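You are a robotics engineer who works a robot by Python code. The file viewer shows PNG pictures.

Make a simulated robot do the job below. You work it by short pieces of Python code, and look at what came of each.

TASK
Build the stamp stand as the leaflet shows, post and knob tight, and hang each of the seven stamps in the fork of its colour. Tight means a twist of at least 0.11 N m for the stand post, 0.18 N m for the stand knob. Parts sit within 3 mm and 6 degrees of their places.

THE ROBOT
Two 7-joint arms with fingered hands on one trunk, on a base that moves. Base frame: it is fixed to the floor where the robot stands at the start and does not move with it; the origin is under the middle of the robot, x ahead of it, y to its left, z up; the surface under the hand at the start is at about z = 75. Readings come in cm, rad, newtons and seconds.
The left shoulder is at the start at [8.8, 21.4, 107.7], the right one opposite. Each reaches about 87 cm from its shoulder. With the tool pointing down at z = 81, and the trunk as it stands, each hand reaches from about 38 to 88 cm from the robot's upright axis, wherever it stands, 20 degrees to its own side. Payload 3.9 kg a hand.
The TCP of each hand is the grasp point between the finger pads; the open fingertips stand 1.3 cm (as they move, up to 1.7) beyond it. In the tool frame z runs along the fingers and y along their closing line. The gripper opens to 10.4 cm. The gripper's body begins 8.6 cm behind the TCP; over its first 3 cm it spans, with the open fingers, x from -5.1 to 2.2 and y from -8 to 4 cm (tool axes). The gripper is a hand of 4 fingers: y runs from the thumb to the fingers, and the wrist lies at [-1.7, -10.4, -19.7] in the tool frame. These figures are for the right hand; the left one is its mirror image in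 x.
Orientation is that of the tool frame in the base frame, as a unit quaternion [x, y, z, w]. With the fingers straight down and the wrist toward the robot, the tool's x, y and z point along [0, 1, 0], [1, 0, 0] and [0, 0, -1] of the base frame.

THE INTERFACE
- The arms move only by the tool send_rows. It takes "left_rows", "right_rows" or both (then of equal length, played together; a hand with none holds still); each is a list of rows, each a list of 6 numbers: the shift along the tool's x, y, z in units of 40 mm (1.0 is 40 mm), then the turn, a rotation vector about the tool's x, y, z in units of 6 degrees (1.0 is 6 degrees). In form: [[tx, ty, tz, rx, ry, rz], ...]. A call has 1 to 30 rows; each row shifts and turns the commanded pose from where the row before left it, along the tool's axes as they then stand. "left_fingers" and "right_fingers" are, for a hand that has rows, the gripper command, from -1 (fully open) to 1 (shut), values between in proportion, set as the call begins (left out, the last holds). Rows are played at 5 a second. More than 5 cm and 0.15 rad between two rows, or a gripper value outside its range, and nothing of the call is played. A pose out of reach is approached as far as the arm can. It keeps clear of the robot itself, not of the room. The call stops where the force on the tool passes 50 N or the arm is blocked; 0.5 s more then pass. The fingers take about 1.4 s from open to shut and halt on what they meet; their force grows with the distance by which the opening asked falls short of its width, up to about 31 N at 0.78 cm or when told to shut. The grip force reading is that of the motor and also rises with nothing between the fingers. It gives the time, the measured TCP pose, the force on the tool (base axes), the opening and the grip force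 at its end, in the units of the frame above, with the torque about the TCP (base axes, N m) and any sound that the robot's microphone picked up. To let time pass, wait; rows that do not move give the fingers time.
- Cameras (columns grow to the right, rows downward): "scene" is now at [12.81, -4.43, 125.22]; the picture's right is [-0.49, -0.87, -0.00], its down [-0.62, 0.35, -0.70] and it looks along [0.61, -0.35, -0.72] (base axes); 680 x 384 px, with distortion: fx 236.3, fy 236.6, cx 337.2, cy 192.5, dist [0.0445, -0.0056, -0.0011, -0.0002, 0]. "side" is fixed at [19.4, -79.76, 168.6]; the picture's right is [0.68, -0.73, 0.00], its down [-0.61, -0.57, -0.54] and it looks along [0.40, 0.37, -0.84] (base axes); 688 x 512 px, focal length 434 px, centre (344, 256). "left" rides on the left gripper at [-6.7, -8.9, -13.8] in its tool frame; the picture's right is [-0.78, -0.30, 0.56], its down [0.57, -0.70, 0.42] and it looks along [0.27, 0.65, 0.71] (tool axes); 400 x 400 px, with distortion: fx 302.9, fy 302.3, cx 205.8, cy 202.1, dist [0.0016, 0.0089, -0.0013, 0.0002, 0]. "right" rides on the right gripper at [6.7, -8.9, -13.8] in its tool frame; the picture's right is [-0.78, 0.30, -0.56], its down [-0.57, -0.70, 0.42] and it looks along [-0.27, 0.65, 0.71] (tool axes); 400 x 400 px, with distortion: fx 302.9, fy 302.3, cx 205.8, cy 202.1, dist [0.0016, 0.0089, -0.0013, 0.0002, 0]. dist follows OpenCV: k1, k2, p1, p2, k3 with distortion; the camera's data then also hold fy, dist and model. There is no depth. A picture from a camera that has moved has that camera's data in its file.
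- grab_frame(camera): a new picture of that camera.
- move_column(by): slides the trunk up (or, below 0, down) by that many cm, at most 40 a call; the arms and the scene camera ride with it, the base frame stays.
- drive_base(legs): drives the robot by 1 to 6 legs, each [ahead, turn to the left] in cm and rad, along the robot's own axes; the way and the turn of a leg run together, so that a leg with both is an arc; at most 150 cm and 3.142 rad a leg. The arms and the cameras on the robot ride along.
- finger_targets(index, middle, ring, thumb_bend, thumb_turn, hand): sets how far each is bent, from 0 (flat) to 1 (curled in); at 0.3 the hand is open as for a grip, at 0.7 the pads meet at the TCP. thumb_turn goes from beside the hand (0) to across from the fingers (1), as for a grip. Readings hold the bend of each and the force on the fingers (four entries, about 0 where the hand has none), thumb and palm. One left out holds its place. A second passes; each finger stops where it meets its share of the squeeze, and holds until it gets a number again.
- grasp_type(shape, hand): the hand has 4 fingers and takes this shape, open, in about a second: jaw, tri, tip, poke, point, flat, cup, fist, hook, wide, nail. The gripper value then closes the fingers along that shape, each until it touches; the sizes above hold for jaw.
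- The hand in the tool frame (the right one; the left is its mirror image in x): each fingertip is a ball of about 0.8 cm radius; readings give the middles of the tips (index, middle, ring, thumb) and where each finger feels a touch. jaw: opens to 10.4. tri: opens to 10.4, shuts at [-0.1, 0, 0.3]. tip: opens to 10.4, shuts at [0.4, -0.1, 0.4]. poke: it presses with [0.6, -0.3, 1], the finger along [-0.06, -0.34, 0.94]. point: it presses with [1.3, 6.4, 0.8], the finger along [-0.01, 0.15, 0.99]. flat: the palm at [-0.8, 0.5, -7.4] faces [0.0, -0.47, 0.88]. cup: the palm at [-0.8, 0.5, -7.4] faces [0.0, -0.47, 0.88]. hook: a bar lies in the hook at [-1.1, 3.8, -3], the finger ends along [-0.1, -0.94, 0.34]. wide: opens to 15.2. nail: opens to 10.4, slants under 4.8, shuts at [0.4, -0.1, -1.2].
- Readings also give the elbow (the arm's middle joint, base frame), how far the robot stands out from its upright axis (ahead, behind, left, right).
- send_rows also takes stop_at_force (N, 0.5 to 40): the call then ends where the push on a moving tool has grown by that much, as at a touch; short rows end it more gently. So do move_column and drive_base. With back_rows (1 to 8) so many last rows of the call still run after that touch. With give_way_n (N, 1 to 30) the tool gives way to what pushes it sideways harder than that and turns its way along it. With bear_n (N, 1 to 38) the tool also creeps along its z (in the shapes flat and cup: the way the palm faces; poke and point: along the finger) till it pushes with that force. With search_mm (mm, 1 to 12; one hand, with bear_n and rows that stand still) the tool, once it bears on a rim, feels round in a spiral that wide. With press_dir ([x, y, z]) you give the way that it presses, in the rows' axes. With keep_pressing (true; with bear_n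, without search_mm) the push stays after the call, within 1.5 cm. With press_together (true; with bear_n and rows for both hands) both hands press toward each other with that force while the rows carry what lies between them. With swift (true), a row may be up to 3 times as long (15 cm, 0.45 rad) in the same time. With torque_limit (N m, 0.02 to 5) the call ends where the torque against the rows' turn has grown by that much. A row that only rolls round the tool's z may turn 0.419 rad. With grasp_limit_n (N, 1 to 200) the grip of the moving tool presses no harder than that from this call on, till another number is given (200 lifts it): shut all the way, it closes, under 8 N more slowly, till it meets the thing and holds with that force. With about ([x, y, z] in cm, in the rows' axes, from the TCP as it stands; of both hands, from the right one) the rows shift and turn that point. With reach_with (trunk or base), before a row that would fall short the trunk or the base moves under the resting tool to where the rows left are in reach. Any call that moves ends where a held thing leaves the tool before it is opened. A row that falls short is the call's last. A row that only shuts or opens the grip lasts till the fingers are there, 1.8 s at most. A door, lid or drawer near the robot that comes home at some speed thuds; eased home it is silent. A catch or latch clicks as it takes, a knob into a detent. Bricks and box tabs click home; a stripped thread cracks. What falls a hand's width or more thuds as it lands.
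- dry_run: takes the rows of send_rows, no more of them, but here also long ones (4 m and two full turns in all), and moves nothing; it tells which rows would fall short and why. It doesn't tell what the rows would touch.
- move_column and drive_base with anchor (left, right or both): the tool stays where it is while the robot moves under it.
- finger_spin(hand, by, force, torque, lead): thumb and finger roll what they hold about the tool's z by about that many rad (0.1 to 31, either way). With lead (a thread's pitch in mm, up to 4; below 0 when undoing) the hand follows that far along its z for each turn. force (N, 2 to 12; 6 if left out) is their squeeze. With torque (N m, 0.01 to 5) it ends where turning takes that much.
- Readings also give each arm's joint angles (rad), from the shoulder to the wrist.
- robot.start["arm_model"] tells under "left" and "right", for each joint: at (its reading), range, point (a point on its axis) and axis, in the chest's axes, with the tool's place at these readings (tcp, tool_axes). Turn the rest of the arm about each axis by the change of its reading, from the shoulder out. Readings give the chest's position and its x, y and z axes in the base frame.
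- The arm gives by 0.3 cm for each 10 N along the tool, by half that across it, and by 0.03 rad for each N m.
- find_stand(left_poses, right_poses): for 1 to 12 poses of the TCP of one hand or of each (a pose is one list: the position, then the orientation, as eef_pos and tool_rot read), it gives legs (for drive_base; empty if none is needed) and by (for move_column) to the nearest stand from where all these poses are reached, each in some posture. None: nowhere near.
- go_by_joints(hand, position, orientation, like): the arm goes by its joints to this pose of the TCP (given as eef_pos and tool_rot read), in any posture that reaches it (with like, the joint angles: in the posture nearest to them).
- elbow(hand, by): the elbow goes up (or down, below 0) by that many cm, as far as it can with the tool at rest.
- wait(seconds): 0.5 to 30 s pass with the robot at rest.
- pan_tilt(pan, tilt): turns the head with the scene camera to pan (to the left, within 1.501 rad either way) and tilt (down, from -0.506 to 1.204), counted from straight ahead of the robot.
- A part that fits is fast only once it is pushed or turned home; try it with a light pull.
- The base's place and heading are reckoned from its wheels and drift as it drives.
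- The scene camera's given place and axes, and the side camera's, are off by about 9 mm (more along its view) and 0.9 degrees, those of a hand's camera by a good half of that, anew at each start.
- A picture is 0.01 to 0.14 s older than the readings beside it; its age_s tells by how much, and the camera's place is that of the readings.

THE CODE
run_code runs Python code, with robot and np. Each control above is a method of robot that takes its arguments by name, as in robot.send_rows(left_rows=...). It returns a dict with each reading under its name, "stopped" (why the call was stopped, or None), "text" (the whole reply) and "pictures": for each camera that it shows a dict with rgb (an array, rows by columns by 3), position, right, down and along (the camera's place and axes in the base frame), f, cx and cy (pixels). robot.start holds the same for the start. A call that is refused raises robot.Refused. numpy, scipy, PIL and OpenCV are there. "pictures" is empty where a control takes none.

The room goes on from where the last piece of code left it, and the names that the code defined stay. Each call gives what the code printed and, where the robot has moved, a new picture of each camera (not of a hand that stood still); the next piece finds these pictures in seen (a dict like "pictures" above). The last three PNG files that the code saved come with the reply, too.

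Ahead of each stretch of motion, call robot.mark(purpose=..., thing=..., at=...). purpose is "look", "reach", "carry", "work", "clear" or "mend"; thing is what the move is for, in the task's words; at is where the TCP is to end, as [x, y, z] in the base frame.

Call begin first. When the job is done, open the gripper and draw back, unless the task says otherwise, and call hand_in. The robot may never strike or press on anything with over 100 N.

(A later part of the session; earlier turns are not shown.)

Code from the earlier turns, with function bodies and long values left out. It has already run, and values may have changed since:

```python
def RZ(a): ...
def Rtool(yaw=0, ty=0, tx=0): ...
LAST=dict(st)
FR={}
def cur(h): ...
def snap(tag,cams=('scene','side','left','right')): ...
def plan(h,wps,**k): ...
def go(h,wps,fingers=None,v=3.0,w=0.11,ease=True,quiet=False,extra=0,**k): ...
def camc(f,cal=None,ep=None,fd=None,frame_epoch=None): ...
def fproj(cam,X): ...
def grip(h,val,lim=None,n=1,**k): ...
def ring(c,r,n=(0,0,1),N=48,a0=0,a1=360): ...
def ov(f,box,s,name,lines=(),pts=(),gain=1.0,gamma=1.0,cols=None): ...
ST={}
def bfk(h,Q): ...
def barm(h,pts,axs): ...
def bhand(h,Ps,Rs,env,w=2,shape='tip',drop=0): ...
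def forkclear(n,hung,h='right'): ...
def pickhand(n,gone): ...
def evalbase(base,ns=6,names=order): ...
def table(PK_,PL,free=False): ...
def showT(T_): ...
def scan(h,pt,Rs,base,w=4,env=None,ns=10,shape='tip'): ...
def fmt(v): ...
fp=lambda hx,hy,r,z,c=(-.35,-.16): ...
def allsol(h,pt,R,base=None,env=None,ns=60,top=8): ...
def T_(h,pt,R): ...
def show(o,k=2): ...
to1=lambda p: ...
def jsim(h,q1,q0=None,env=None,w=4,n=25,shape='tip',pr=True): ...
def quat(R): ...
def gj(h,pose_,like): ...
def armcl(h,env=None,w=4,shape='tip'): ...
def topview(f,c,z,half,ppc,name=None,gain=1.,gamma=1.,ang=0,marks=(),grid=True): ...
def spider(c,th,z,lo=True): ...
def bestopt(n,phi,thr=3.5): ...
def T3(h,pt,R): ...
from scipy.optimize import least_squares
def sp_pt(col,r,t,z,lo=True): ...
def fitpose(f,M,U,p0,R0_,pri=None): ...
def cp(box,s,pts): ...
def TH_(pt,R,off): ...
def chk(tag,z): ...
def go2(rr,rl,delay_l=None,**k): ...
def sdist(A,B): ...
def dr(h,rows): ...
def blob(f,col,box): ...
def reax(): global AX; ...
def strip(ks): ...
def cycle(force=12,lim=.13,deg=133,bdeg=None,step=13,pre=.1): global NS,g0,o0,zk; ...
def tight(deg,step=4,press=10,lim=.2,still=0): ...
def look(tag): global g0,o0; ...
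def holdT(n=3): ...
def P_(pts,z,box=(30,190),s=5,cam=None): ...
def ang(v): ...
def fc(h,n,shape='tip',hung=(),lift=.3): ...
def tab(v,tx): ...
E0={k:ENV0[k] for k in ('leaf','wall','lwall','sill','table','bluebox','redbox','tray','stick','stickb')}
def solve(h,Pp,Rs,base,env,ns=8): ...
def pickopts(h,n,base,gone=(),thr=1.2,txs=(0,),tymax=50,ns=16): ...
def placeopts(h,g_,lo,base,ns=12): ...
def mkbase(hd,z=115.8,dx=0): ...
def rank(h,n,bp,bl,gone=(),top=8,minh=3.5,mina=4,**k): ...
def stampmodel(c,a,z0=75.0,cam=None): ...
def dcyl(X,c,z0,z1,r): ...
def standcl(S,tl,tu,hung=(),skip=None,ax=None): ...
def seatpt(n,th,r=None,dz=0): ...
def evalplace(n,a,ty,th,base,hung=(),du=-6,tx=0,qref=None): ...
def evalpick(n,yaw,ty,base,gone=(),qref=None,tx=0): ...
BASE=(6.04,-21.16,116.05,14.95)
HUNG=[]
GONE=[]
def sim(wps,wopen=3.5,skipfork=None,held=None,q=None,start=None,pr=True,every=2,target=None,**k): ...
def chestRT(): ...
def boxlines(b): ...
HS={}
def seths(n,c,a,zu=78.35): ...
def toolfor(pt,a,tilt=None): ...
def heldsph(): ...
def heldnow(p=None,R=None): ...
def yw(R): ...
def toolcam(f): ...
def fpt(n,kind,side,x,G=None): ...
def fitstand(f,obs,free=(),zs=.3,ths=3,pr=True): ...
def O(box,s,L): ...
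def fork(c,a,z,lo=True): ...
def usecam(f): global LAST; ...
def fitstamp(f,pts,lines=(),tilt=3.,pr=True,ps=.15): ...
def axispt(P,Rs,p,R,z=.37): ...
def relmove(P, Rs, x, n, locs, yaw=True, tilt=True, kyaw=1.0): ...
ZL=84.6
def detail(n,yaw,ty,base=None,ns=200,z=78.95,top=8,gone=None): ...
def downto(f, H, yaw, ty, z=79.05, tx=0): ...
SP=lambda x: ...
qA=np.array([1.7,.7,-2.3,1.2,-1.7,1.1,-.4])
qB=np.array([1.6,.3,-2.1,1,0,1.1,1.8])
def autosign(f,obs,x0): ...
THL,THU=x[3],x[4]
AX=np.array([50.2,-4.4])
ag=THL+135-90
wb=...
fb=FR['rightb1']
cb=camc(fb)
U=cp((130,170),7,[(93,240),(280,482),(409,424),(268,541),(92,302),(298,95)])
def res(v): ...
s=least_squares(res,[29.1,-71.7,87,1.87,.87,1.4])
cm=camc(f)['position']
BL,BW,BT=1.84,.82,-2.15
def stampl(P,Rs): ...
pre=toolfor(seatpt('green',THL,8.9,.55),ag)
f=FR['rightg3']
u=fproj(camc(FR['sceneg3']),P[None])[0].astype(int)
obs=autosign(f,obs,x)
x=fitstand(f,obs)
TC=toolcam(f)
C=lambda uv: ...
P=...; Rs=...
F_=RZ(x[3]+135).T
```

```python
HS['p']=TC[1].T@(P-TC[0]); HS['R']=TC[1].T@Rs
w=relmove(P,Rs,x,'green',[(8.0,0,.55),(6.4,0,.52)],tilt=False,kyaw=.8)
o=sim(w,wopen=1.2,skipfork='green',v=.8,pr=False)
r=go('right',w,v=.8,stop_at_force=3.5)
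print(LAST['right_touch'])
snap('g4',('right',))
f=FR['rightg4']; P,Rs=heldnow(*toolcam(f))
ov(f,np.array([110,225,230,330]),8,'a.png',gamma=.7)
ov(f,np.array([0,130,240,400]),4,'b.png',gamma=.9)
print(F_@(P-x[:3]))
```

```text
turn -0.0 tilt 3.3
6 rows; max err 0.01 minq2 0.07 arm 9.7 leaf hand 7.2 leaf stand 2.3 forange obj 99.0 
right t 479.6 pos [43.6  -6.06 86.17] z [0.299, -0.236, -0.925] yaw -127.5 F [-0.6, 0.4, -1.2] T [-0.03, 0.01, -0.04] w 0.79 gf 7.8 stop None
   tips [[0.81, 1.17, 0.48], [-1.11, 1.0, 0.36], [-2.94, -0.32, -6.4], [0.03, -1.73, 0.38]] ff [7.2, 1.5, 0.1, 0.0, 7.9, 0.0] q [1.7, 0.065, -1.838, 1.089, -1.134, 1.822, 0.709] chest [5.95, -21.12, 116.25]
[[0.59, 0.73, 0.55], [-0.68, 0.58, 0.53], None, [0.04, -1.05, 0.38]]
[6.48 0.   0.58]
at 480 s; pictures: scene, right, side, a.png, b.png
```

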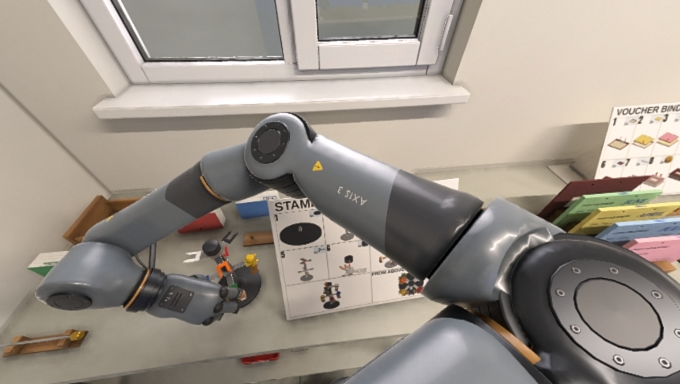

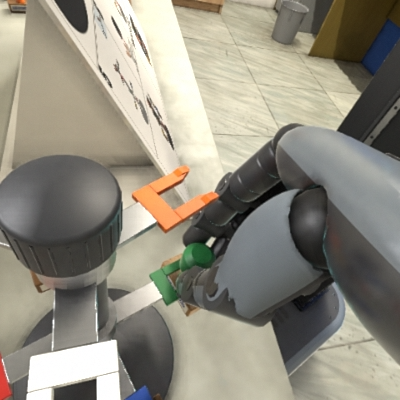

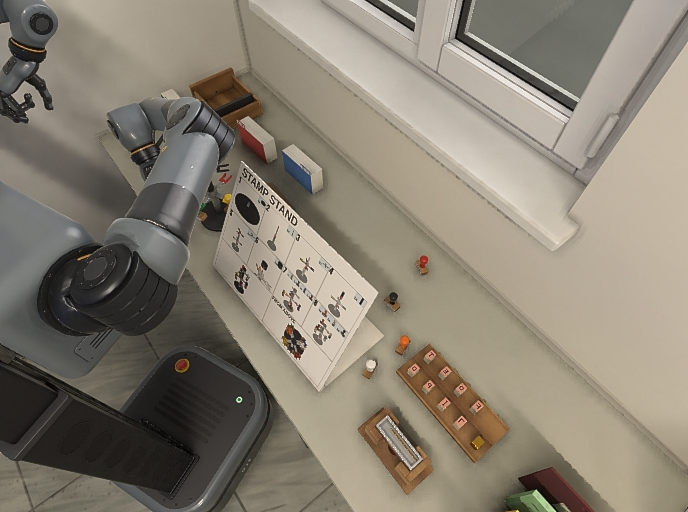

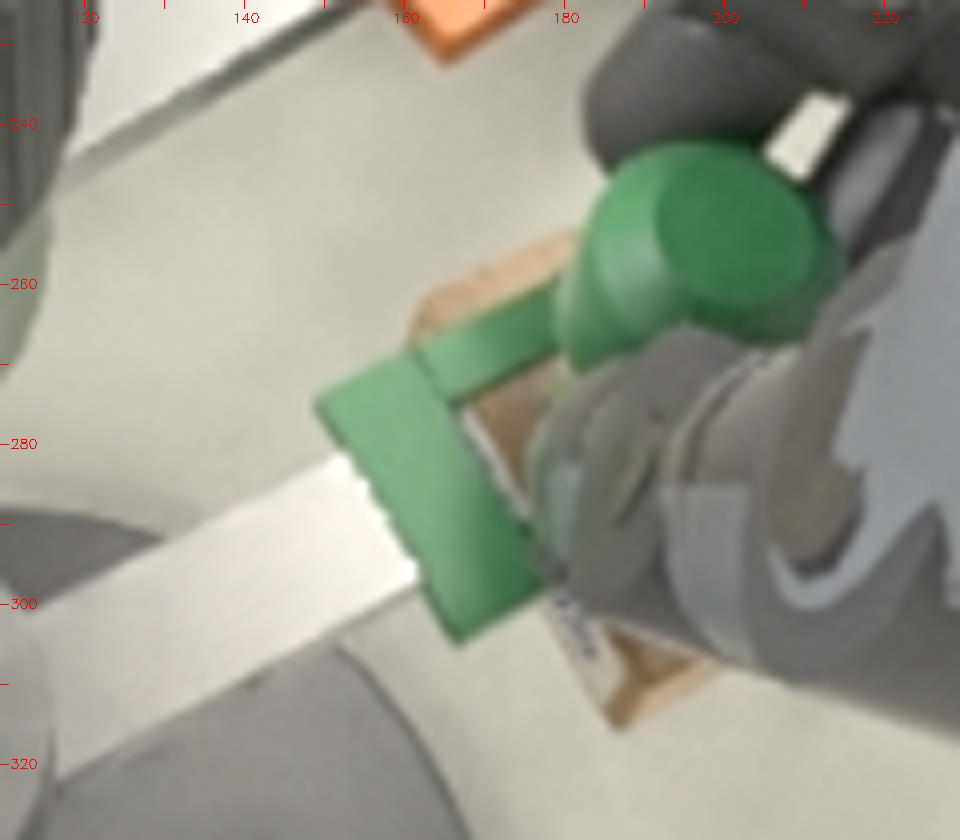

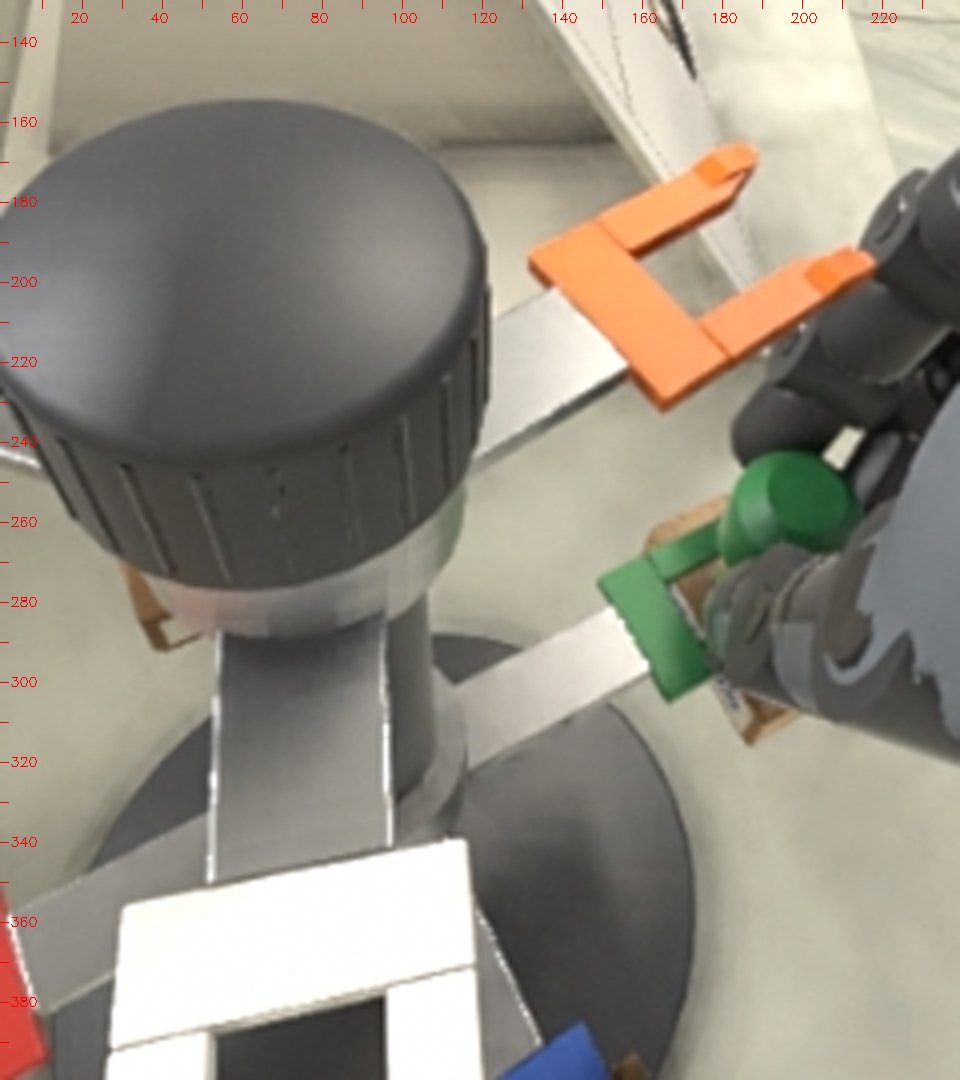

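```python
obs=O((110,225),8,[('green','b',1,(314,398)),('green','b',-1,(458,638)),('green','s',1,(413,347)),('green','sg',1,(449,398))])
obs+=O((0,130),4,[('orange','b',1,(529,251)),('orange','b',-1,(664,400)),('orange','s',1,(595,218)),('orange','s',-1,(729,356)),('white','b',1,(465,839)),('white','b',-1,(123,906)),('white','s',1,(475,966)),('white','s',-1,(110,1050)),('blue','b',1,(583,1021)),('red','b',1,(47,1054))])
obs=autosign(f,obs,x); x=fitstand(f,obs); TC=toolcam(f); F_=RZ(x[3]+135).T
loc=F_@(P-x[:3]); print(loc)
if abs(loc[1])<.2 and .3<loc[2]<.75:
    w=relmove(P,Rs,x,'green',[(5.7,0,.45),(5.3,0,.3)],tilt=False,kyaw=.7)
    r=go('right',w,v=.5,stop_at_force=3.5)
    print(LAST['right_touch'])
    snap('g5',('right',))
    f=FR['rightg5']; P,Rs=heldnow(*toolcam(f))
    ov(f,np.array([110,225,230,330]),8,'a.png',gamma=.7)
    ov(f,np.array([0,130,240,400]),4,'b.png',gamma=.9)
    print(F_@(P-x[:3]))
```

```text
x [49.99 -4.28 84.66 59.21 54.43] sd [0.01 0.01 0.02 0.15 0.1 ] res [ 0.9 -1.4  0.5 -0.7  0.6 -0.9  0.5  0.  -0.8  0.4 -0.  -0.1 -0.6  0.   0.1  0.4 -0.2  0.3  0.1  0.7 -0.5  0.4  0.3  0.8 -0.3 -1.   0.1 -1.5]
[6.41 0.02 0.46]
turn -0.1 tilt 3.2
right t 481.0 pos [44.5  -5.85 85.97] z [0.299, -0.236, -0.925] yaw -127.5 F [0.6, 0.7, 0.0] T [-0.01, 0.04, 0.03] w 0.79 gf 6.9 stop None
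   tips [[0.81, 1.17, 0.48], [-1.11, 1.0, 0.36], [-2.94, -0.32, -6.4], [0.03, -1.73, 0.38]] ff [7.2, 1.3, 0.0, 0.1, 7.9, 0.0] q [1.695, 0.056, -1.845, 1.045, -1.141, 1.831, 0.674] chest [5.96, -21.12, 116.25]
[[0.6, 0.69, 0.46], [-0.61, 0.61, 0.59], None, [-0.02, -1.12, 0.41]]
[5.26 0.03 0.11]
at 481 s; pictures: scene, right, side, a.png, b.png
```

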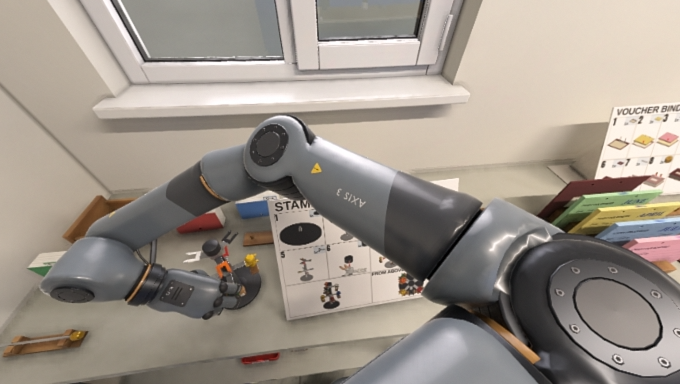

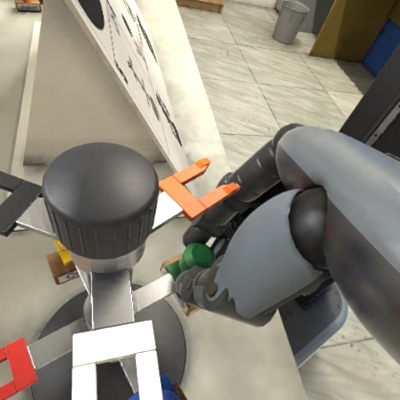

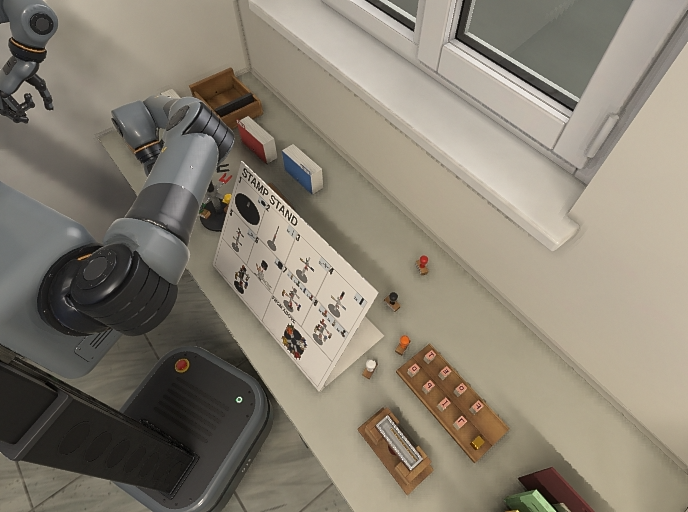

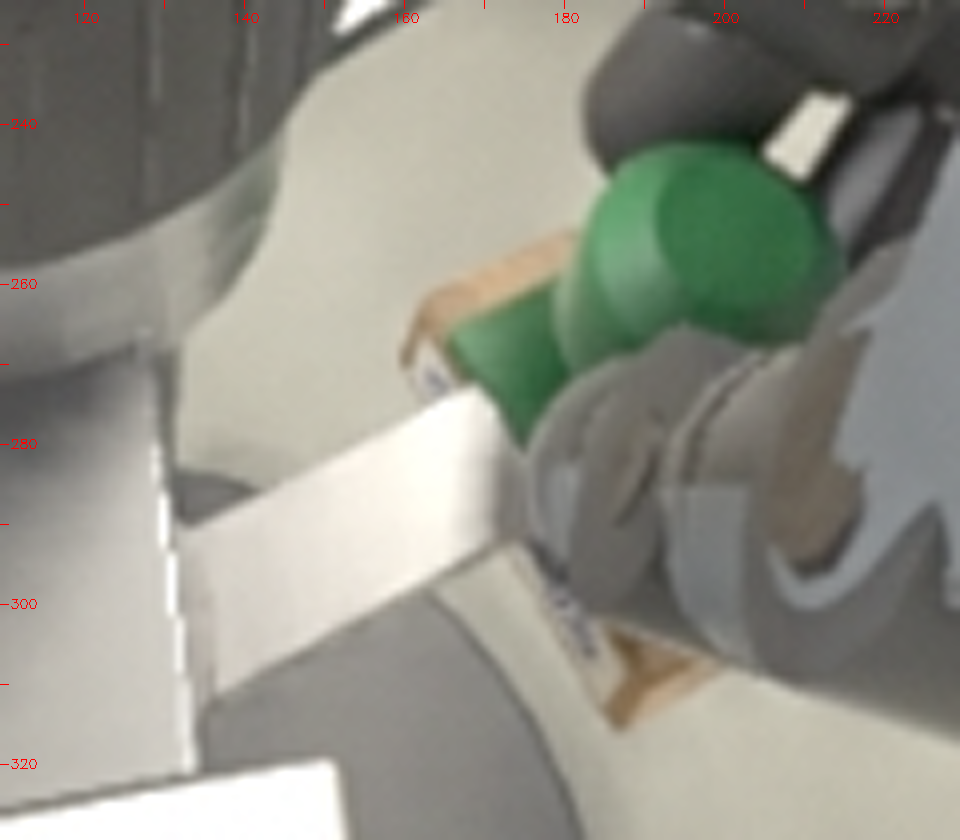

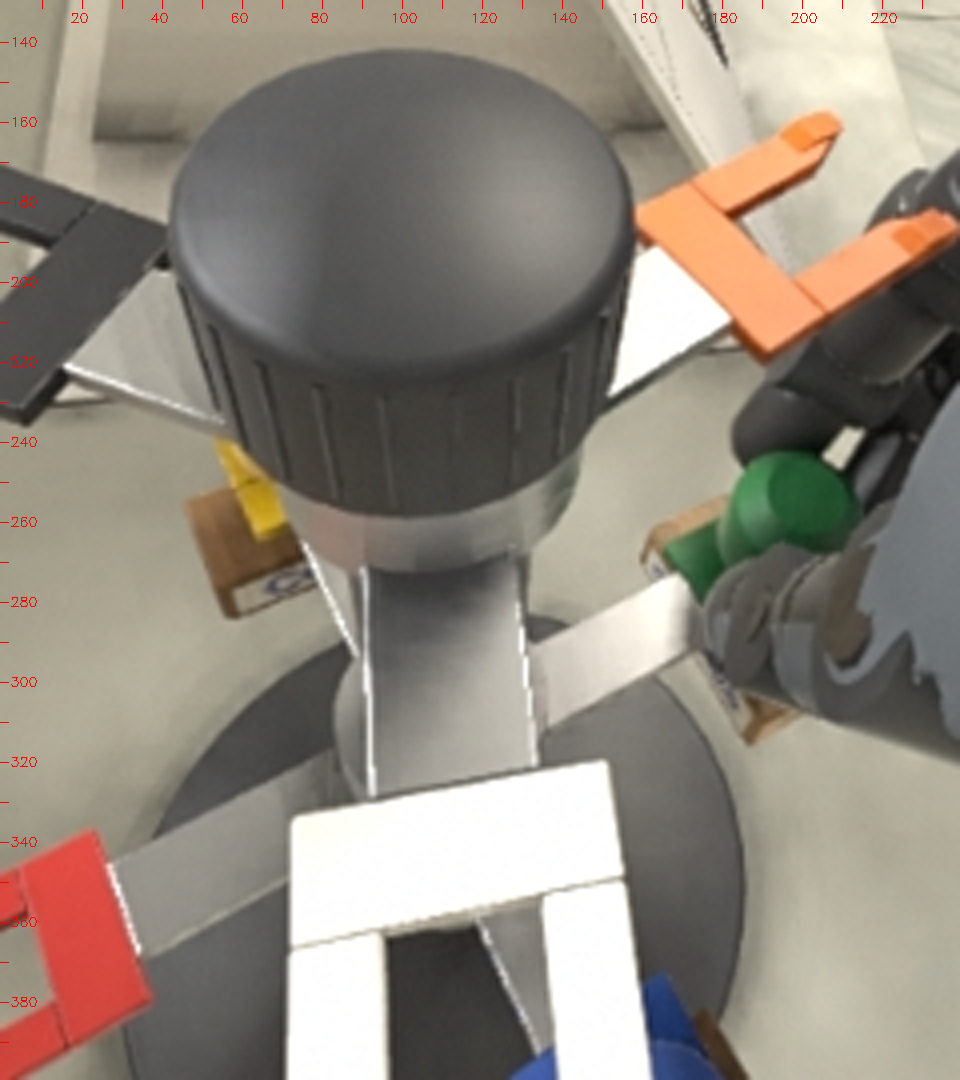

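```python
obs=O((110,225),8,[('green','b',1,(448,337))])
obs+=O((0,130),4,[('orange','b',1,(636,207)),('orange','b',-1,(767,350)),('orange','s',1,(691,181)),('orange','s',-1,(831,315)),('white','b',1,(605,761)),('white','b',-1,(293,817)),('white','s',1,(625,877)),('white','s',-1,(290,951)),('blue','b',1,(664,974)),('red','b',1,(152,998)),('red','b',1,(93,829)),('red','s',1,(19,867)),('red','s',1,(69,1045)),('black','b',1,(26,410)),('black','s',1,(98,203))])
obs=autosign(f,obs,x); x=fitstand(f,obs); TC=toolcam(f); F_=RZ(x[3]+135).T
loc=F_@(P-x[:3]); print(loc)
if abs(loc[1])<.15 and 5.15<loc[0]<5.42 and loc[2]<.45:
    p,R=cur('right'); robot.mark(purpose='clear',thing='green stamp',at=[float(v) for v in p+[-3,-1,4]])
    r=grip('right',.5,n=3); snap('g6',('right',)); f=FR['rightg6']; ov(f,np.array([140,225,230,330]),8,'a.png',gamma=.7)
    HUNG.append('green')
```

```text
x [50.04 -4.18 84.54 59.49 54.07] sd [0.   0.01 0.01 0.13 0.09] res [ 0.8 -2.1 -1.6  1.3  0.7  0.8  0.1 -0.1 -0.3 -0.2  0.5  0.7 -0.2  1.1 -0.5  1.2  0.1  0.7  1.1 -2.1  0.8 -0.8  1.3 -1.5  0.2 -1.2  1.1 -0.7 -2.4  0.6 -0.3
 -1.1]
[5.33 0.08 0.23]
right t 482.6 pos [44.48 -5.81 85.98] z [0.294, -0.238, -0.926] yaw -127.9 F [-0.8, 0.3, -0.1] T [-0.02, -0.03, 0.0] w 2.46 gf 0.0 stop None
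   tips [[0.91, 2.11, 0.43], [-1.15, 2.08, 0.48], [-2.88, -0.68, -5.34], [0.03, -2.18, 0.31]] ff [0.0, 0.1, 0.1, 0.1, 0.0, 0.0] q [1.693, 0.054, -1.845, 1.04, -1.138, 1.833, 0.679] chest [5.95, -21.11, 116.25]
at 483 s; pictures: scene, right, side, a.png
```

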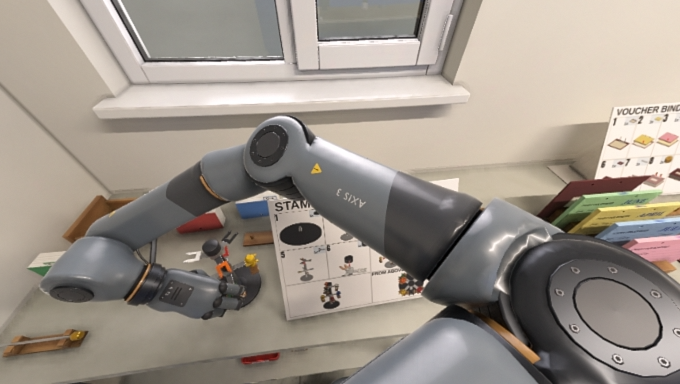

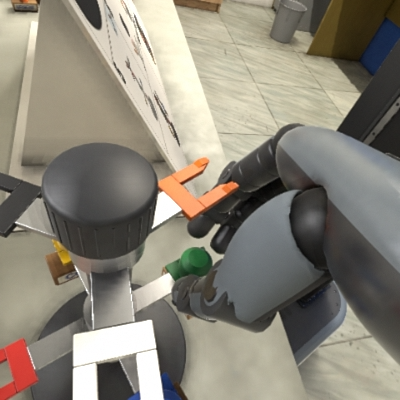

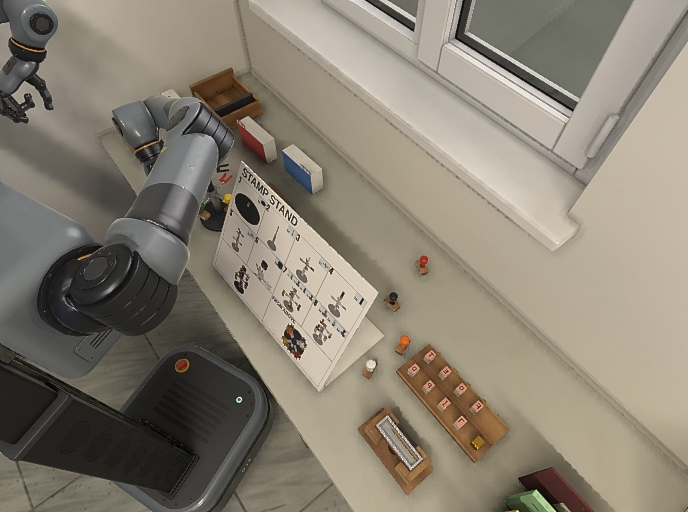

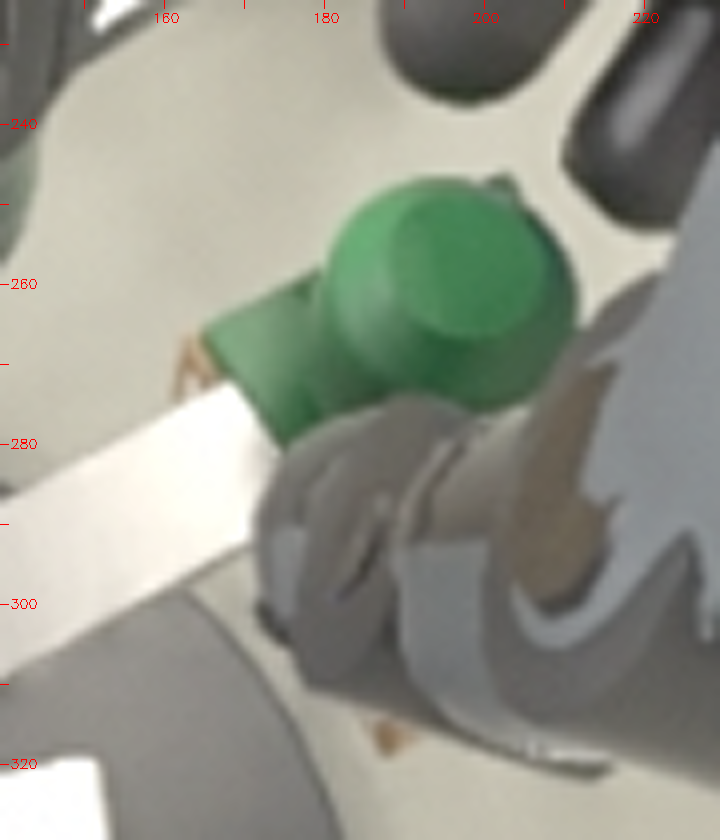

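```python
AX=np.array([50.1,-4.27]); THL=59.4; THU=54.1
Rd=ST['red'][0]; print(ST['red'])
for a in (100,108,116):
    for ty in (22,26):
        evalplace('red',a,ty,THL,BASE,HUNG,du=THU-THL,qref=qB); evalpick('red',64+a-90+180,ty,BASE,GONE,qref=qA)
print(E0['sill'])
```

```text
(array([ 73.7 , -54.51,  79.2 ]), np.float64(64.2828099692329))
  red a 100 ty 22 th 59 phi 14 yaw 114: stand 1.8 fwhite env 4.2 leaf arm 6.8 [ 1.65  0.43 -2.21  1.02 -0.01  1.12  1.67]
  pick red yaw 254 ty 22 hand 1.1 sill arm 4.0 (best 4.2) [ 1.63  1.03 -2.41  1.22 -1.63  1.09 -0.34]
  red a 100 ty 26 th 59 phi 14 yaw 114: stand 2.1 fwhite env 5.3 leaf arm 6.6 [ 1.65  0.37 -2.28  0.92  0.08  1.21  1.67]
  pick red yaw 254 ty 26 hand 1.7 sill arm 5.2 (best 5.3) [ 1.64  1.02 -2.44  1.26 -1.69  1.07 -0.22]
  red a 108 ty 22 th 59 phi 14 yaw 122: stand 1.4 fwhite env 5.4 leaf arm 6.6 [ 1.61  0.37 -2.16  0.87 -0.1   1.27  1.62]
  pick red yaw 262 ty 22 hand 1.9 sill arm 5.1 (best 5.4) [ 1.66  1.07 -2.44  1.3  -1.72  1.01 -0.36]
  red a 108 ty 26 th 59 phi 14 yaw 122: stand 1.6 fwhite env 6.6 leaf NO IK 
  pick red yaw 262 ty 26 hand 2.7 table arm 6.4 (best 6.6) [ 1.67  1.07 -2.45  1.34 -1.81  1.   -0.24]
  red a 116 ty 22 th 59 phi 14 yaw 130: stand 1.0 fwhite env 6.8 leaf NO IK 
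  pick red yaw 270 ty 22 hand 2.7 table arm 6.2 (best 6.5) [ 1.68  1.12 -2.44  1.37 -1.84  0.94 -0.4 ]
  red a 116 ty 26 th 59 phi 14 yaw 130: stand 1.2 fwhite env 7.2 sill NO IK 
  pick red yaw 270 ty 26 hand 2.7 table arm 7.5 (best 7.6) [ 1.68  1.13 -2.45  1.42 -1.93  0.93 -0.27]
(array([ 87.12, -24.97, 106.5 ]), array([[ 0.99,  0.14,  0.  ],
       [-0.14,  0.99,  0.  ],
       [ 0.  ,  0.  ,  1.  ]]), array([ 5.5, 50. ,  2. ]))
at 483 s; pictures: none, as the robot has not moved
```

```python
p,R=cur('right'); er=RZ(194)[:,0]; et=RZ(284)[:,0]; ry,rt=256,24
w1=[(p+[0,0,1.0]+er*.25,R),(p+[0,0,2.3]+er*1.4-et*.3,R),(p+[0,0,4.0]+er*3.8-et*.6,R)]
w2=[(np.array([39.5,-8,95.]),Rtool(230,16)),(np.array([42,-14,102.5]),Rtool(230,10)),(np.array([50,-28,106.5]),Rtool(240,10)),(np.array([60,-42,103.]),Rtool(255,16)),(np.array([66.5,-51,92.]),Rtool(262,24)),(np.array([71,-54,85.]),Rtool(260,26)),T3('right',[Rd[0],Rd[1],82.0],Rtool(ry+1,rt+1))]
o=sim(w1+w2,wopen=3.0,target='red',v=3.4,w=.125,every=1)
o2=sim([T3('right',[Rd[0],Rd[1],79.0],Rtool(ry,rt))],q=o[-1][2],start=o[-1][:2],wopen=3.0,target='red',pr=False)
st=o2[-1][:2]; q_=o2[-1][2]
```

```text
[44.2 -5.9 87. ] [ 1.71  0.07 -1.83  1.07 -1.13  1.84  0.69] e0.0 arm 10.0 leaf hand 7.0 leaf st -0.1 sgreen 
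[42.5 -5.9 88.7] [ 1.74  0.09 -1.8   1.14 -1.11  1.85  0.75] e0.0 arm 11.2 leaf hand 7.9 leaf st 1.4 sgreen 
[40.3 -6.3 90.8] [ 1.76  0.14 -1.76  1.25 -1.07  1.85  0.82] e0.0 arm 12.5 leaf hand 9.2 leaf st 2.1 forange 
[39.6 -7.5 94. ] [ 1.78  0.25 -1.7   1.38 -1.02  1.84  0.85] e0.0 arm 13.6 leaf hand 10.2 leaf st 2.6 forange 
[39.7 -9.1 96.9] [ 1.8   0.36 -1.65  1.47 -0.99  1.86  0.85] e0.0 arm 14.8 leaf hand 10.6 leaf st 4.6 forange 
[ 40.5 -11.   99.8] [ 1.81  0.47 -1.62  1.55 -0.97  1.89  0.82] e0.0 arm 16.0 leaf hand 10.6 leaf st 7.1 forange 
[ 41.7 -13.3 102. ] [ 1.82  0.59 -1.59  1.62 -0.96  1.92  0.78] e0.0 arm 16.9 leaf hand 9.5 leaf st 9.5 forange 
[ 42.8 -15.7 103.4] [ 1.82  0.68 -1.58  1.67 -0.97  1.95  0.73] e0.0 arm 17.2 leaf hand 8.3 leaf st 11.6 forange 
[ 44.3 -18.4 104.5] [ 1.84  0.78 -1.59  1.73 -1.    1.98  0.65] e0.0 arm 16.6 leaf hand 7.2 leaf st 13.9 knob 
[ 45.9 -21.3 105.5] [ 1.9   0.89 -1.66  1.78 -1.01  1.98  0.54] e0.0 arm 16.1 leaf hand 6.1 leaf st 16.4 knob 
[ 47.7 -24.3 106.1] [ 1.96  0.99 -1.73  1.82 -1.04  1.98  0.41] e0.0 arm 15.9 leaf hand 4.9 leaf st 19.0 knob 
[ 49.5 -27.2 106.5] [ 2.    1.07 -1.8   1.84 -1.09  1.98  0.29] e0.0 arm 15.8 leaf hand 4.1 leaf st 21.1 fblack 
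[ 51.3 -30.  106.4] [ 2.03  1.15 -1.85  1.87 -1.17  1.98  0.18] e0.0 arm 15.5 leaf hand 3.6 leaf st 23.0 fblack 
[ 53.2 -32.8 106. ] [ 2.03  1.23 -1.87  1.88 -1.28  1.97  0.07] e0.0 arm 14.9 leaf hand 2.9 leaf st 25.0 fblack 
[ 55.2 -35.5 105.4] [ 2.02  1.3  -1.89  1.89 -1.38  1.96 -0.04] e0.0 arm 14.2 leaf hand 2.8 leaf st 27.0 fblack 
[ 57.2 -38.2 104.5] [ 2.01  1.36 -1.92  1.9  -1.49  1.93 -0.14] e0.0 arm 13.4 leaf hand 3.7 leaf st 29.0 fblack 
[ 59.1 -40.7 103.6] [ 2.    1.42 -1.94  1.9  -1.58  1.88 -0.24] e0.0 arm 12.5 leaf hand 4.1 leaf st 30.7 fblack 
[ 60.7 -43.  102.4] [ 1.99  1.47 -1.97  1.9  -1.67  1.83 -0.31] e0.0 arm 11.6 leaf hand 4.5 leaf st 31.6 fblack 
[ 62.1 -45.1 100.6] [ 1.96  1.51 -2.    1.9  -1.75  1.76 -0.34] e0.0 arm 10.1 leaf hand 5.2 leaf st 31.5 fblack 
[ 63.4 -47.2  98.1] [ 1.92  1.53 -2.03  1.9  -1.83  1.68 -0.35] e0.0 arm 8.1 leaf hand 5.5 leaf st 31.1 fblack 
[ 64.7 -49.   95.3] [ 1.86  1.53 -2.06  1.88 -1.9   1.58 -0.35] e0.0 arm 6.3 leaf hand 5.5 leaf st 30.8 fblack 
[ 66.1 -50.6  92.6] [ 1.81  1.52 -2.09  1.84 -1.97  1.49 -0.34] e0.0 arm 5.2 leaf hand 5.2 leaf st 30.6 fblack 
[ 67.7 -52.   90. ] [ 1.75  1.47 -2.1   1.76 -2.    1.41 -0.32] e0.0 arm 5.1 leaf hand 5.0 leaf st 30.7 fblack 
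[ 69.3 -53.2  87.3] [ 1.68  1.41 -2.11  1.67 -2.    1.34 -0.3 ] e0.0 arm 5.4 leaf hand 5.2 leaf st 30.9 fblack 
[ 71.2 -54.1  84.8] [ 1.61  1.33 -2.11  1.54 -2.    1.28 -0.29] e0.0 arm 6.9 leaf hand 4.3 sill st 31.1 fblack 
[ 72.8 -54.4  83.1] [ 1.55  1.26 -2.09  1.42 -1.95  1.25 -0.31] e0.0 arm 5.3 sill hand 3.5 sill st 31.4 fblack 
[ 73.6 -54.5  82.4] [ 1.52  1.22 -2.08  1.35 -1.93  1.24 -0.33] e0.0 arm 4.4 sill hand 3.5 sill st 31.6 fblack 
27 rows; max err 0.01 minq2 0.07 arm 4.4 sill hand 2.8 leaf stand -0.1 sgreen obj 99.0 
1 rows; max err 0.00 minq2 1.15 arm 4.9 sill hand 2.7 table stand 31.3 fblack obj 99.0
at 483 s; pictures: none, as the robot has not moved
```

```python
w1=[(p+[0,0,1.5]+er*.15,R),(p+[0,0,2.7]+er*1.4-et*.4,R),(p+[0,0,4.0]+er*3.8-et*.7,R)]
o1=sim(w1,wopen=2.6,v=1.2,every=1,skipfork='green')
w2=[(np.array([39.5,-8,95.]),Rtool(228,16)),(np.array([42,-14,103.]),Rtool(222,10)),(np.array([50,-28,107.2]),Rtool(230,12)),(np.array([60,-42,103.8]),Rtool(252,18)),(np.array([66.5,-51,92.]),Rtool(262,24)),(np.array([71,-54,85.]),Rtool(260,26)),T3('right',[Rd[0],Rd[1],82.0],Rtool(ry+1,rt+1))]
o=sim(w2,q=o1[-1][2],start=o1[-1][:2],wopen=3.0,target='red',v=3.4,w=.125,pr=False)
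o2=sim([T3('right',[Rd[0],Rd[1],79.0],Rtool(ry,rt))],q=o[-1][2],start=o[-1][:2],wopen=3.0,target='red',pr=False)
st=o2[-1][:2]; q_=o2[-1][2]
HS['p']=st[1].T@(np.r_[Rd[:2],78.35]-st[0]); HS['R']=st[1].T@RZ(64.3)
ar=THL+315-90
pre=toolfor(seatpt('red',THL,8.7,.55),ar); print(pre[0],yw(pre[1]))
wb=[(st[0]+[-.6,0,2.5],Rtool(ry+1,rt+1)),(np.array([69,-52,88.]),Rtool(258,25)),(np.array([64.5,-44,97.]),Rtool(245,16)),(np.array([61,-31,104.]),Rtool(205,8)),(np.array([60.5,-17,103.5]),Rtool(155,6)),(np.array([61.5,-6,95.]),Rtool(122,14)),(np.array([60.6,-2,89.]),Rtool(116,22)),pre]
ob=sim(wb,q=q_,start=st,wopen=1.2,target='red',held=heldsph(),v=3.4,w=.135,every=1)
```

```text
[44.5 -5.8 86.3] [ 1.7   0.06 -1.84  1.05 -1.14  1.84  0.68] e0.0 arm 9.6 leaf hand 6.9 leaf st -0.3 sgreen 
[44.4 -5.8 87.1] [ 1.71  0.07 -1.83  1.06 -1.13  1.84  0.69] e0.0 arm 10.0 leaf hand 7.0 leaf st -0.2 sgreen 
[44.1 -5.8 87.9] [ 1.72  0.08 -1.82  1.08 -1.12  1.85  0.7 ] e0.0 arm 10.5 leaf hand 7.3 leaf st 0.5 sgreen 
[43.3 -5.8 88.5] [ 1.73  0.09 -1.81  1.11 -1.11  1.85  0.72] e0.0 arm 11.0 leaf hand 7.8 leaf st 1.1 sgreen 
[42.4 -5.8 89.1] [ 1.74  0.09 -1.8   1.14 -1.1   1.85  0.75] e0.0 arm 11.5 leaf hand 8.2 leaf st 1.8 sgreen 
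[41.6 -5.9 89.6] [ 1.75  0.1  -1.78  1.18 -1.09  1.85  0.78] e0.0 arm 11.8 leaf hand 8.6 leaf st 2.0 forange 
[40.9 -6.  89.9] [ 1.76  0.11 -1.78  1.2  -1.09  1.85  0.8 ] e0.0 arm 12.1 leaf hand 8.9 leaf st 2.1 forange 
[40.6 -6.1 90. ] [ 1.76  0.11 -1.77  1.21 -1.08  1.85  0.81] e0.0 arm 12.2 leaf hand 9.0 leaf st 2.3 forange 
8 rows; max err 0.02 minq2 0.06 arm 9.6 leaf hand 6.9 leaf stand -0.3 sgreen obj 99.0 
26 rows; max err 0.01 minq2 0.14 arm 4.3 sill hand 3.3 leaf stand 2.1 forange obj 99.0 
1 rows; max err 0.00 minq2 1.14 arm 4.9 sill hand 2.7 table stand 31.3 fblack obj 99.0 
[58.57 -2.08 86.16] 116.09999999999995
[ 73.4 -54.5  80.5] [ 1.51  1.17 -2.13  1.31 -1.89  1.2  -0.31] e0.0 arm 4.8 sill hand 3.8 table st 31.3 fblack obj 8.4 wall
[ 72.8 -54.5  82.6] [ 1.57  1.23 -2.14  1.4  -1.91  1.23 -0.3 ] e0.0 arm 5.1 sill hand 3.8 sill st 31.4 fblack obj 9.1 wall
[ 71.  -53.6  85.2] [ 1.65  1.3  -2.15  1.53 -1.93  1.29 -0.28] e0.0 arm 6.9 sill hand 3.7 sill st 30.7 fblack obj 7.8 blackh
[ 69.2 -52.2  87.7] [ 1.72  1.36 -2.16  1.64 -1.94  1.36 -0.26] e0.0 arm 5.9 leaf hand 5.4 sill st 29.8 fblack obj 7.0 blackh
[ 67.8 -50.6  90.2] [ 1.78  1.38 -2.14  1.68 -1.87  1.46 -0.27] e0.0 arm 6.8 leaf hand 5.9 sill st 29.4 fblack obj 7.9 blackh
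[ 66.6 -48.6  92.7] [ 1.82  1.37 -2.11  1.69 -1.78  1.56 -0.26] e0.0 arm 7.4 leaf hand 6.2 sill st 29.1 fblack obj 10.0 blackh
[ 65.5 -46.3  95. ] [ 1.85  1.34 -2.08  1.68 -1.69  1.65 -0.25] e0.0 arm 8.5 leaf hand 6.3 leaf st 28.9 fblack obj 12.8 blackh
[ 64.5 -44.1  96.9] [ 1.88  1.3  -2.05  1.65 -1.6   1.73 -0.22] e0.0 arm 9.9 leaf hand 6.2 leaf st 28.9 fblack obj 12.9 leaf
[ 63.7 -41.8  98.7] [ 1.88  1.25 -2.01  1.59 -1.48  1.81 -0.13] e0.0 arm 11.5 leaf hand 5.7 leaf st 29.0 fblack obj 11.4 leaf
[ 62.9 -39.4 100.4] [ 1.88  1.2  -1.98  1.53 -1.37  1.88 -0.04] e0.0 arm 13.0 sill hand 5.2 leaf st 28.6 fblack obj 9.6 leaf
[ 62.1 -37.  102. ] [ 1.88  1.15 -1.96  1.46 -1.25  1.94  0.07] e0.0 arm 13.0 wall hand 4.9 leaf st 28.2 fblack obj 8.0 leaf
[ 61.5 -34.5 103.2] [ 1.88  1.09 -1.93  1.39 -1.14  1.98  0.18] e0.0 arm 12.2 wall hand 5.1 leaf st 26.4 fblack obj 6.8 leaf
[ 61.1 -32.1 103.9] [ 1.89  1.04 -1.96  1.32 -1.01  1.98  0.29] e0.0 arm 11.3 wall hand 5.4 leaf st 24.6 fblack obj 6.0 leaf
[ 60.9 -29.9 104. ] [ 1.87  0.99 -1.95  1.26 -0.91  1.97  0.4 ] e0.0 arm 10.6 wall hand 5.3 leaf st 22.7 fblack obj 5.6 leaf
[ 60.8 -27.8 104. ] [ 1.85  0.95 -1.94  1.2  -0.83  1.95  0.53] e0.0 arm 10.0 wall hand 5.0 leaf st 20.7 fblack obj 5.3 leaf
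[ 60.7 -25.7 103.9] [ 1.83  0.91 -1.94  1.16 -0.75  1.92  0.65] e0.0 arm 9.7 wall hand 4.8 leaf st 19.0 fblack obj 5.2 leaf
[ 60.6 -23.7 103.9] [ 1.82  0.89 -1.93  1.13 -0.67  1.88  0.78] e0.0 arm 9.4 wall hand 4.6 leaf st 17.4 fblack obj 5.0 leaf
[ 60.6 -21.7 103.8] [ 1.81  0.86 -1.92  1.11 -0.6   1.83  0.9 ] e0.0 arm 9.3 wall hand 4.5 leaf st 16.0 fblack obj 4.9 leaf
[ 60.5 -19.6 103.7] [ 1.8   0.85 -1.91  1.1  -0.55  1.77  1.02] e0.0 arm 9.4 wall hand 4.2 leaf st 14.5 fblack obj 4.9 leaf
[ 60.5 -17.5 103.5] [ 1.79  0.83 -1.9   1.09 -0.49  1.69  1.14] e0.0 arm 9.6 wall hand 3.9 leaf st 13.2 fblack obj 5.1 leaf
[ 60.6 -15.1 103. ] [ 1.78  0.78 -1.91  1.06 -0.44  1.64  1.25] e0.0 arm 9.1 sill hand 4.4 leaf st 11.7 fblack obj 5.9 leaf
[ 60.8 -12.6 101.4] [ 1.75  0.72 -1.92  1.   -0.4   1.57  1.36] e0.0 arm 7.6 sill hand 6.0 leaf st 9.8 fblack obj 7.0 leaf
[ 61.2 -10.1  99.2] [ 1.71  0.65 -1.93  0.94 -0.36  1.5   1.46] e0.0 arm 6.0 sill hand 8.7 leaf st 7.4 fblack obj 5.6 fblack
[61.4 -7.6 96.8] [ 1.67  0.58 -1.94  0.88 -0.33  1.43  1.56] e0.0 arm 4.8 sill hand 8.1 sill st 5.2 fblack obj 5.0 fblack
[61.5 -5.5 94.4] [ 1.63  0.5  -1.96  0.8  -0.29  1.38  1.64] e0.0 arm 4.5 sill hand 7.0 sill st 4.5 fblack obj 5.4 fblack
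[61.2 -3.1 91.7] [ 1.57  0.35 -1.99  0.59 -0.24  1.44  1.67] e0.0 arm 4.5 sill hand 6.1 sill st 5.4 fblack obj 4.4 fred
[60.6 -2.  88.9] [ 1.49  0.21 -2.03  0.38 -0.18  1.5   1.7 ] e0.0 arm 5.0 sill hand 6.1 sill st 4.1 fred obj 2.8 fred
[59.4 -2.  87. ] [ 1.47  0.22 -2.03  0.42 -0.2   1.47  1.7 ] e0.0 arm 4.4 leaf hand 6.9 sill st 1.9 fred obj 1.6 fred
[58.6 -2.1 86.2] [ 1.46  0.24 -2.02  0.48 -0.21  1.44  1.71] e0.0 arm 4.2 leaf hand 7.6 sill st 0.8 fred obj 1.2 fred
29 rows; max err 0.01 minq2 0.21 arm 4.2 leaf hand 3.7 sill stand 0.8 fred obj 1.2 fred
at 483 s; pictures: none, as the robot has not moved
```

```python
ry,rt=251,22
w2=[(np.array([39.5,-8,95.]),Rtool(228,16)),(np.array([42,-14,103.]),Rtool(222,10)),(np.array([50,-28,107.2]),Rtool(230,12)),(np.array([60,-42,103.8]),Rtool(250,18)),(np.array([66.3,-51,92.]),Rtool(259,24)),(np.array([70.7,-54,84.6]),Rtool(257,26)),T3('right',[Rd[0]-.2,Rd[1],81.8],Rtool(ry+2,rt+2))]
o=sim(w2,q=o1[-1][2],start=o1[-1][:2],wopen=3.0,target='red',v=3.4,w=.125,every=4)
o2=sim([T3('right',[Rd[0],Rd[1],79.0],Rtool(ry,rt))],q=o[-1][2],start=o[-1][:2],wopen=3.0,target='red',v=1,every=1)
st=o2[-1][:2]; q_=o2[-1][2]
HS['p']=st[1].T@(np.r_[Rd[:2],78.35]-st[0]); HS['R']=st[1].T@RZ(64.3)
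pre=toolfor(seatpt('red',THL,8.6,.55),ar); print(pre[0],yw(pre[1]))
wb=[(st[0]+[-.8,0,2.4],Rtool(ry+2,rt+2)),(np.array([69,-52,87.5]),Rtool(256,25)),(np.array([64.5,-44,97.]),Rtool(243,16)),(np.array([61,-31,104.]),Rtool(203,8)),(np.array([60.5,-17,103.5]),Rtool(150,6)),(np.array([61.3,-6,95.]),Rtool(116,12)),(np.array([60.2,-2,89.]),Rtool(110,19)),pre]
ob=sim(wb,q=q_,start=st,wopen=1.2,target='red',held=heldsph(),v=3.4,w=.135,every=3)
```

```text
[40.3 -6.4 91. ] [ 1.76  0.14 -1.75  1.25 -1.07  1.85  0.83] e0.0 arm 12.6 leaf hand 9.3 leaf st 2.1 forange 
[ 41.2 -12.3 101.6] [ 1.81  0.56 -1.6   1.58 -0.92  1.89  0.89] e0.0 arm 16.4 leaf hand 10.0 leaf st 8.9 forange 
[ 46.7 -22.7 106.5] [ 1.92  0.94 -1.7   1.76 -0.96  1.98  0.62] e0.0 arm 16.2 leaf hand 5.7 leaf st 18.1 knob 
[ 54.1 -33.9 106.5] [ 2.07  1.23 -1.94  1.84 -1.25  1.97  0.14] e0.0 arm 15.2 leaf hand 3.3 leaf st 26.4 fblack 
[ 61.1 -43.7 102.7] [ 2.04  1.45 -2.04  1.88 -1.65  1.82 -0.24] e0.0 arm 11.8 leaf hand 4.8 leaf st 31.7 fblack 
[ 66.1 -50.8  92.3] [ 1.85  1.48 -2.15  1.81 -1.93  1.48 -0.29] e0.0 arm 5.3 leaf hand 5.3 leaf st 30.3 fblack 
[ 72.6 -54.4  82.8] [ 1.57  1.22 -2.14  1.37 -1.87  1.26 -0.29] e0.0 arm 4.6 sill hand 3.4 sill st 31.3 fblack 
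[ 73.5 -54.5  82.2] [ 1.54  1.18 -2.12  1.3  -1.84  1.26 -0.32] e0.0 arm 3.5 sill hand 3.4 sill st 31.6 fblack 
26 rows; max err 0.01 minq2 0.14 arm 3.5 sill hand 3.3 leaf stand 2.1 forange obj 99.0 
[ 73.5 -54.5  81.9] [ 1.53  1.17 -2.12  1.29 -1.84  1.26 -0.32] e0.0 arm 3.5 sill hand 3.6 sill st 31.6 fblack 
[ 73.5 -54.5  81.2] [ 1.52  1.15 -2.12  1.26 -1.82  1.25 -0.32] e0.0 arm 3.4 sill hand 4.1 sill st 31.6 fblack 
[ 73.6 -54.5  80.3] [ 1.49  1.13 -2.11  1.22 -1.8   1.25 -0.33] e0.0 arm 3.4 sill hand 3.7 table st 31.6 fblack 
[ 73.6 -54.5  79.7] [ 1.47  1.11 -2.11  1.2  -1.79  1.25 -0.34] e0.0 arm 3.5 sill hand 3.1 table st 31.7 fblack 
[ 73.7 -54.5  79.4] [ 1.47  1.11 -2.11  1.18 -1.79  1.25 -0.34] e0.0 arm 3.6 sill hand 2.8 table st 31.7 fblack 
5 rows; max err 0.01 minq2 1.11 arm 3.4 sill hand 2.8 table stand 31.6 fblack obj 99.0 
[58.47 -2.12 86.16] 111.09999999999997
[ 73.4 -54.5  80.4] [ 1.5   1.14 -2.12  1.24 -1.81  1.25 -0.32] e0.0 arm 3.7 sill hand 3.8 table st 31.5 fblack obj 8.5 wall
[ 68.9 -51.9  87.7] [ 1.72  1.34 -2.16  1.63 -1.91  1.38 -0.23] e0.0 arm 6.0 leaf hand 5.3 sill st 29.4 fblack obj 7.0 blackh
[ 65.3 -46.   95.2] [ 1.85  1.32 -2.08  1.66 -1.65  1.67 -0.22] e0.0 arm 8.9 leaf hand 6.2 leaf st 28.9 fblack obj 13.1 blackh
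[ 62.7 -39.  100.7] [ 1.88  1.18 -1.98  1.5  -1.33  1.89  0.  ] e0.0 arm 12.8 sill hand 5.1 leaf st 28.6 fblack obj 9.5 leaf
[ 61.1 -31.6 104. ] [ 1.89  1.02 -1.97  1.3  -0.96  1.97  0.33] e0.0 arm 10.9 wall hand 5.5 leaf st 24.2 fblack obj 6.0 leaf
[ 60.7 -25.5 103.9] [ 1.83  0.92 -1.94  1.16 -0.71  1.9   0.71] e0.0 arm 9.4 wall hand 4.8 leaf st 18.7 fblack obj 5.2 leaf
[ 60.5 -19.7 103.7] [ 1.8   0.87 -1.92  1.12 -0.52  1.73  1.07] e0.0 arm 9.4 wall hand 4.2 leaf st 14.6 fblack obj 4.9 leaf
[ 60.8 -12.9 101.6] [ 1.76  0.78 -1.92  1.08 -0.39  1.49  1.42] e0.0 arm 8.1 sill hand 5.9 leaf st 10.0 fblack obj 6.8 leaf
[61.3 -5.7 94.6] [ 1.66  0.61 -1.95  0.98 -0.3   1.22  1.71] e0.0 arm 5.7 sill hand 8.4 sill st 4.5 fblack obj 5.2 fblack
[59.2 -2.  87.1] [ 1.52  0.38 -2.    0.73 -0.22  1.25  1.77] e0.0 arm 6.8 leaf hand 7.2 leaf st 1.9 fred obj 1.5 fred
[58.5 -2.1 86.2] [ 1.51  0.37 -2.01  0.73 -0.21  1.25  1.77] e0.0 arm 6.0 leaf hand 6.7 leaf st 0.7 fred obj 1.1 fred
29 rows; max err 0.01 minq2 0.37 arm 3.7 sill hand 3.5 sill stand 0.7 fred obj 1.1 fred
at 483 s; pictures: none, as the robot has not moved
```

```python
robot.mark(purpose='clear',thing='green stamp',at=[float(v) for v in w1[-1][0]])
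r=go('right',w1,v=1.3)
snap('g7',('right',))
f=FR['rightg7']; u=fproj(camc(f),seatpt('green',THL)[None])[0].astype(int)
ov(f,np.array([u[0]-45,u[1]-45,u[0]+45,u[1]+55]),9,'a.png',gamma=.8)
print(robot.dry_run(right_rows=plan('right',w2,v=3.4,w=.125))['text'][:60])
robot.mark(purpose='reach',thing='red stamp',at=[float(v) for v in T3('right',[Rd[0],Rd[1],79.05],Rtool(ry,rt))[0]])
r=go('right',w2,v=3.4,w=.125,fingers=.35)
snap('r0',('side','right'))
f=FR['rightr0']
ov(f,np.array([130,215,260,345]),7,'b.png',stampl(np.r_[Rd[:2],78.35],RZ(64.3)),gamma=.8)
```

```text
right t 484.4 pos [40.73 -6.02 90.11] z [0.294, -0.238, -0.926] yaw -127.9 F [-0.2, 0.4, 0.2] T [0.0, -0.02, 0.0] w 2.46 gf 0.0 stop None
   tips [[0.91, 2.11, 0.43], [-1.15, 2.08, 0.48], [-2.88, -0.68, -5.34], [0.03, -2.18, 0.31]] ff [0.0, 0.1, 0.1, 0.0, 0.0, 0.1] q [1.759, 0.106, -1.77, 1.211, -1.084, 1.854, 0.812] chest [5.95, -21.11, 116.25]
every row is in reach
right fingertips at the last pose, as 
right t 490.1 pos [ 73.64 -54.31  81.94] z [0.388, -0.117, -0.914] yaw -106.8 F [-0.5, -0.3, 0.5] T [-0.01, 0.01, -0.01] w 3.13 gf 0.1 stop None
   tips [[0.88, 2.53, 0.44], [-1.11, 2.49, 0.42], [-2.88, -0.68, -5.34], [0.02, -2.58, 0.26]] ff [0.0, 0.1, 0.1, 0.0, 0.0, 0.1] q [1.534, 1.176, -2.114, 1.299, -1.845, 1.262, -0.319] chest [6.02, -21.13, 116.09]
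at 490 s; pictures: scene, right, side, a.png, b.png
```

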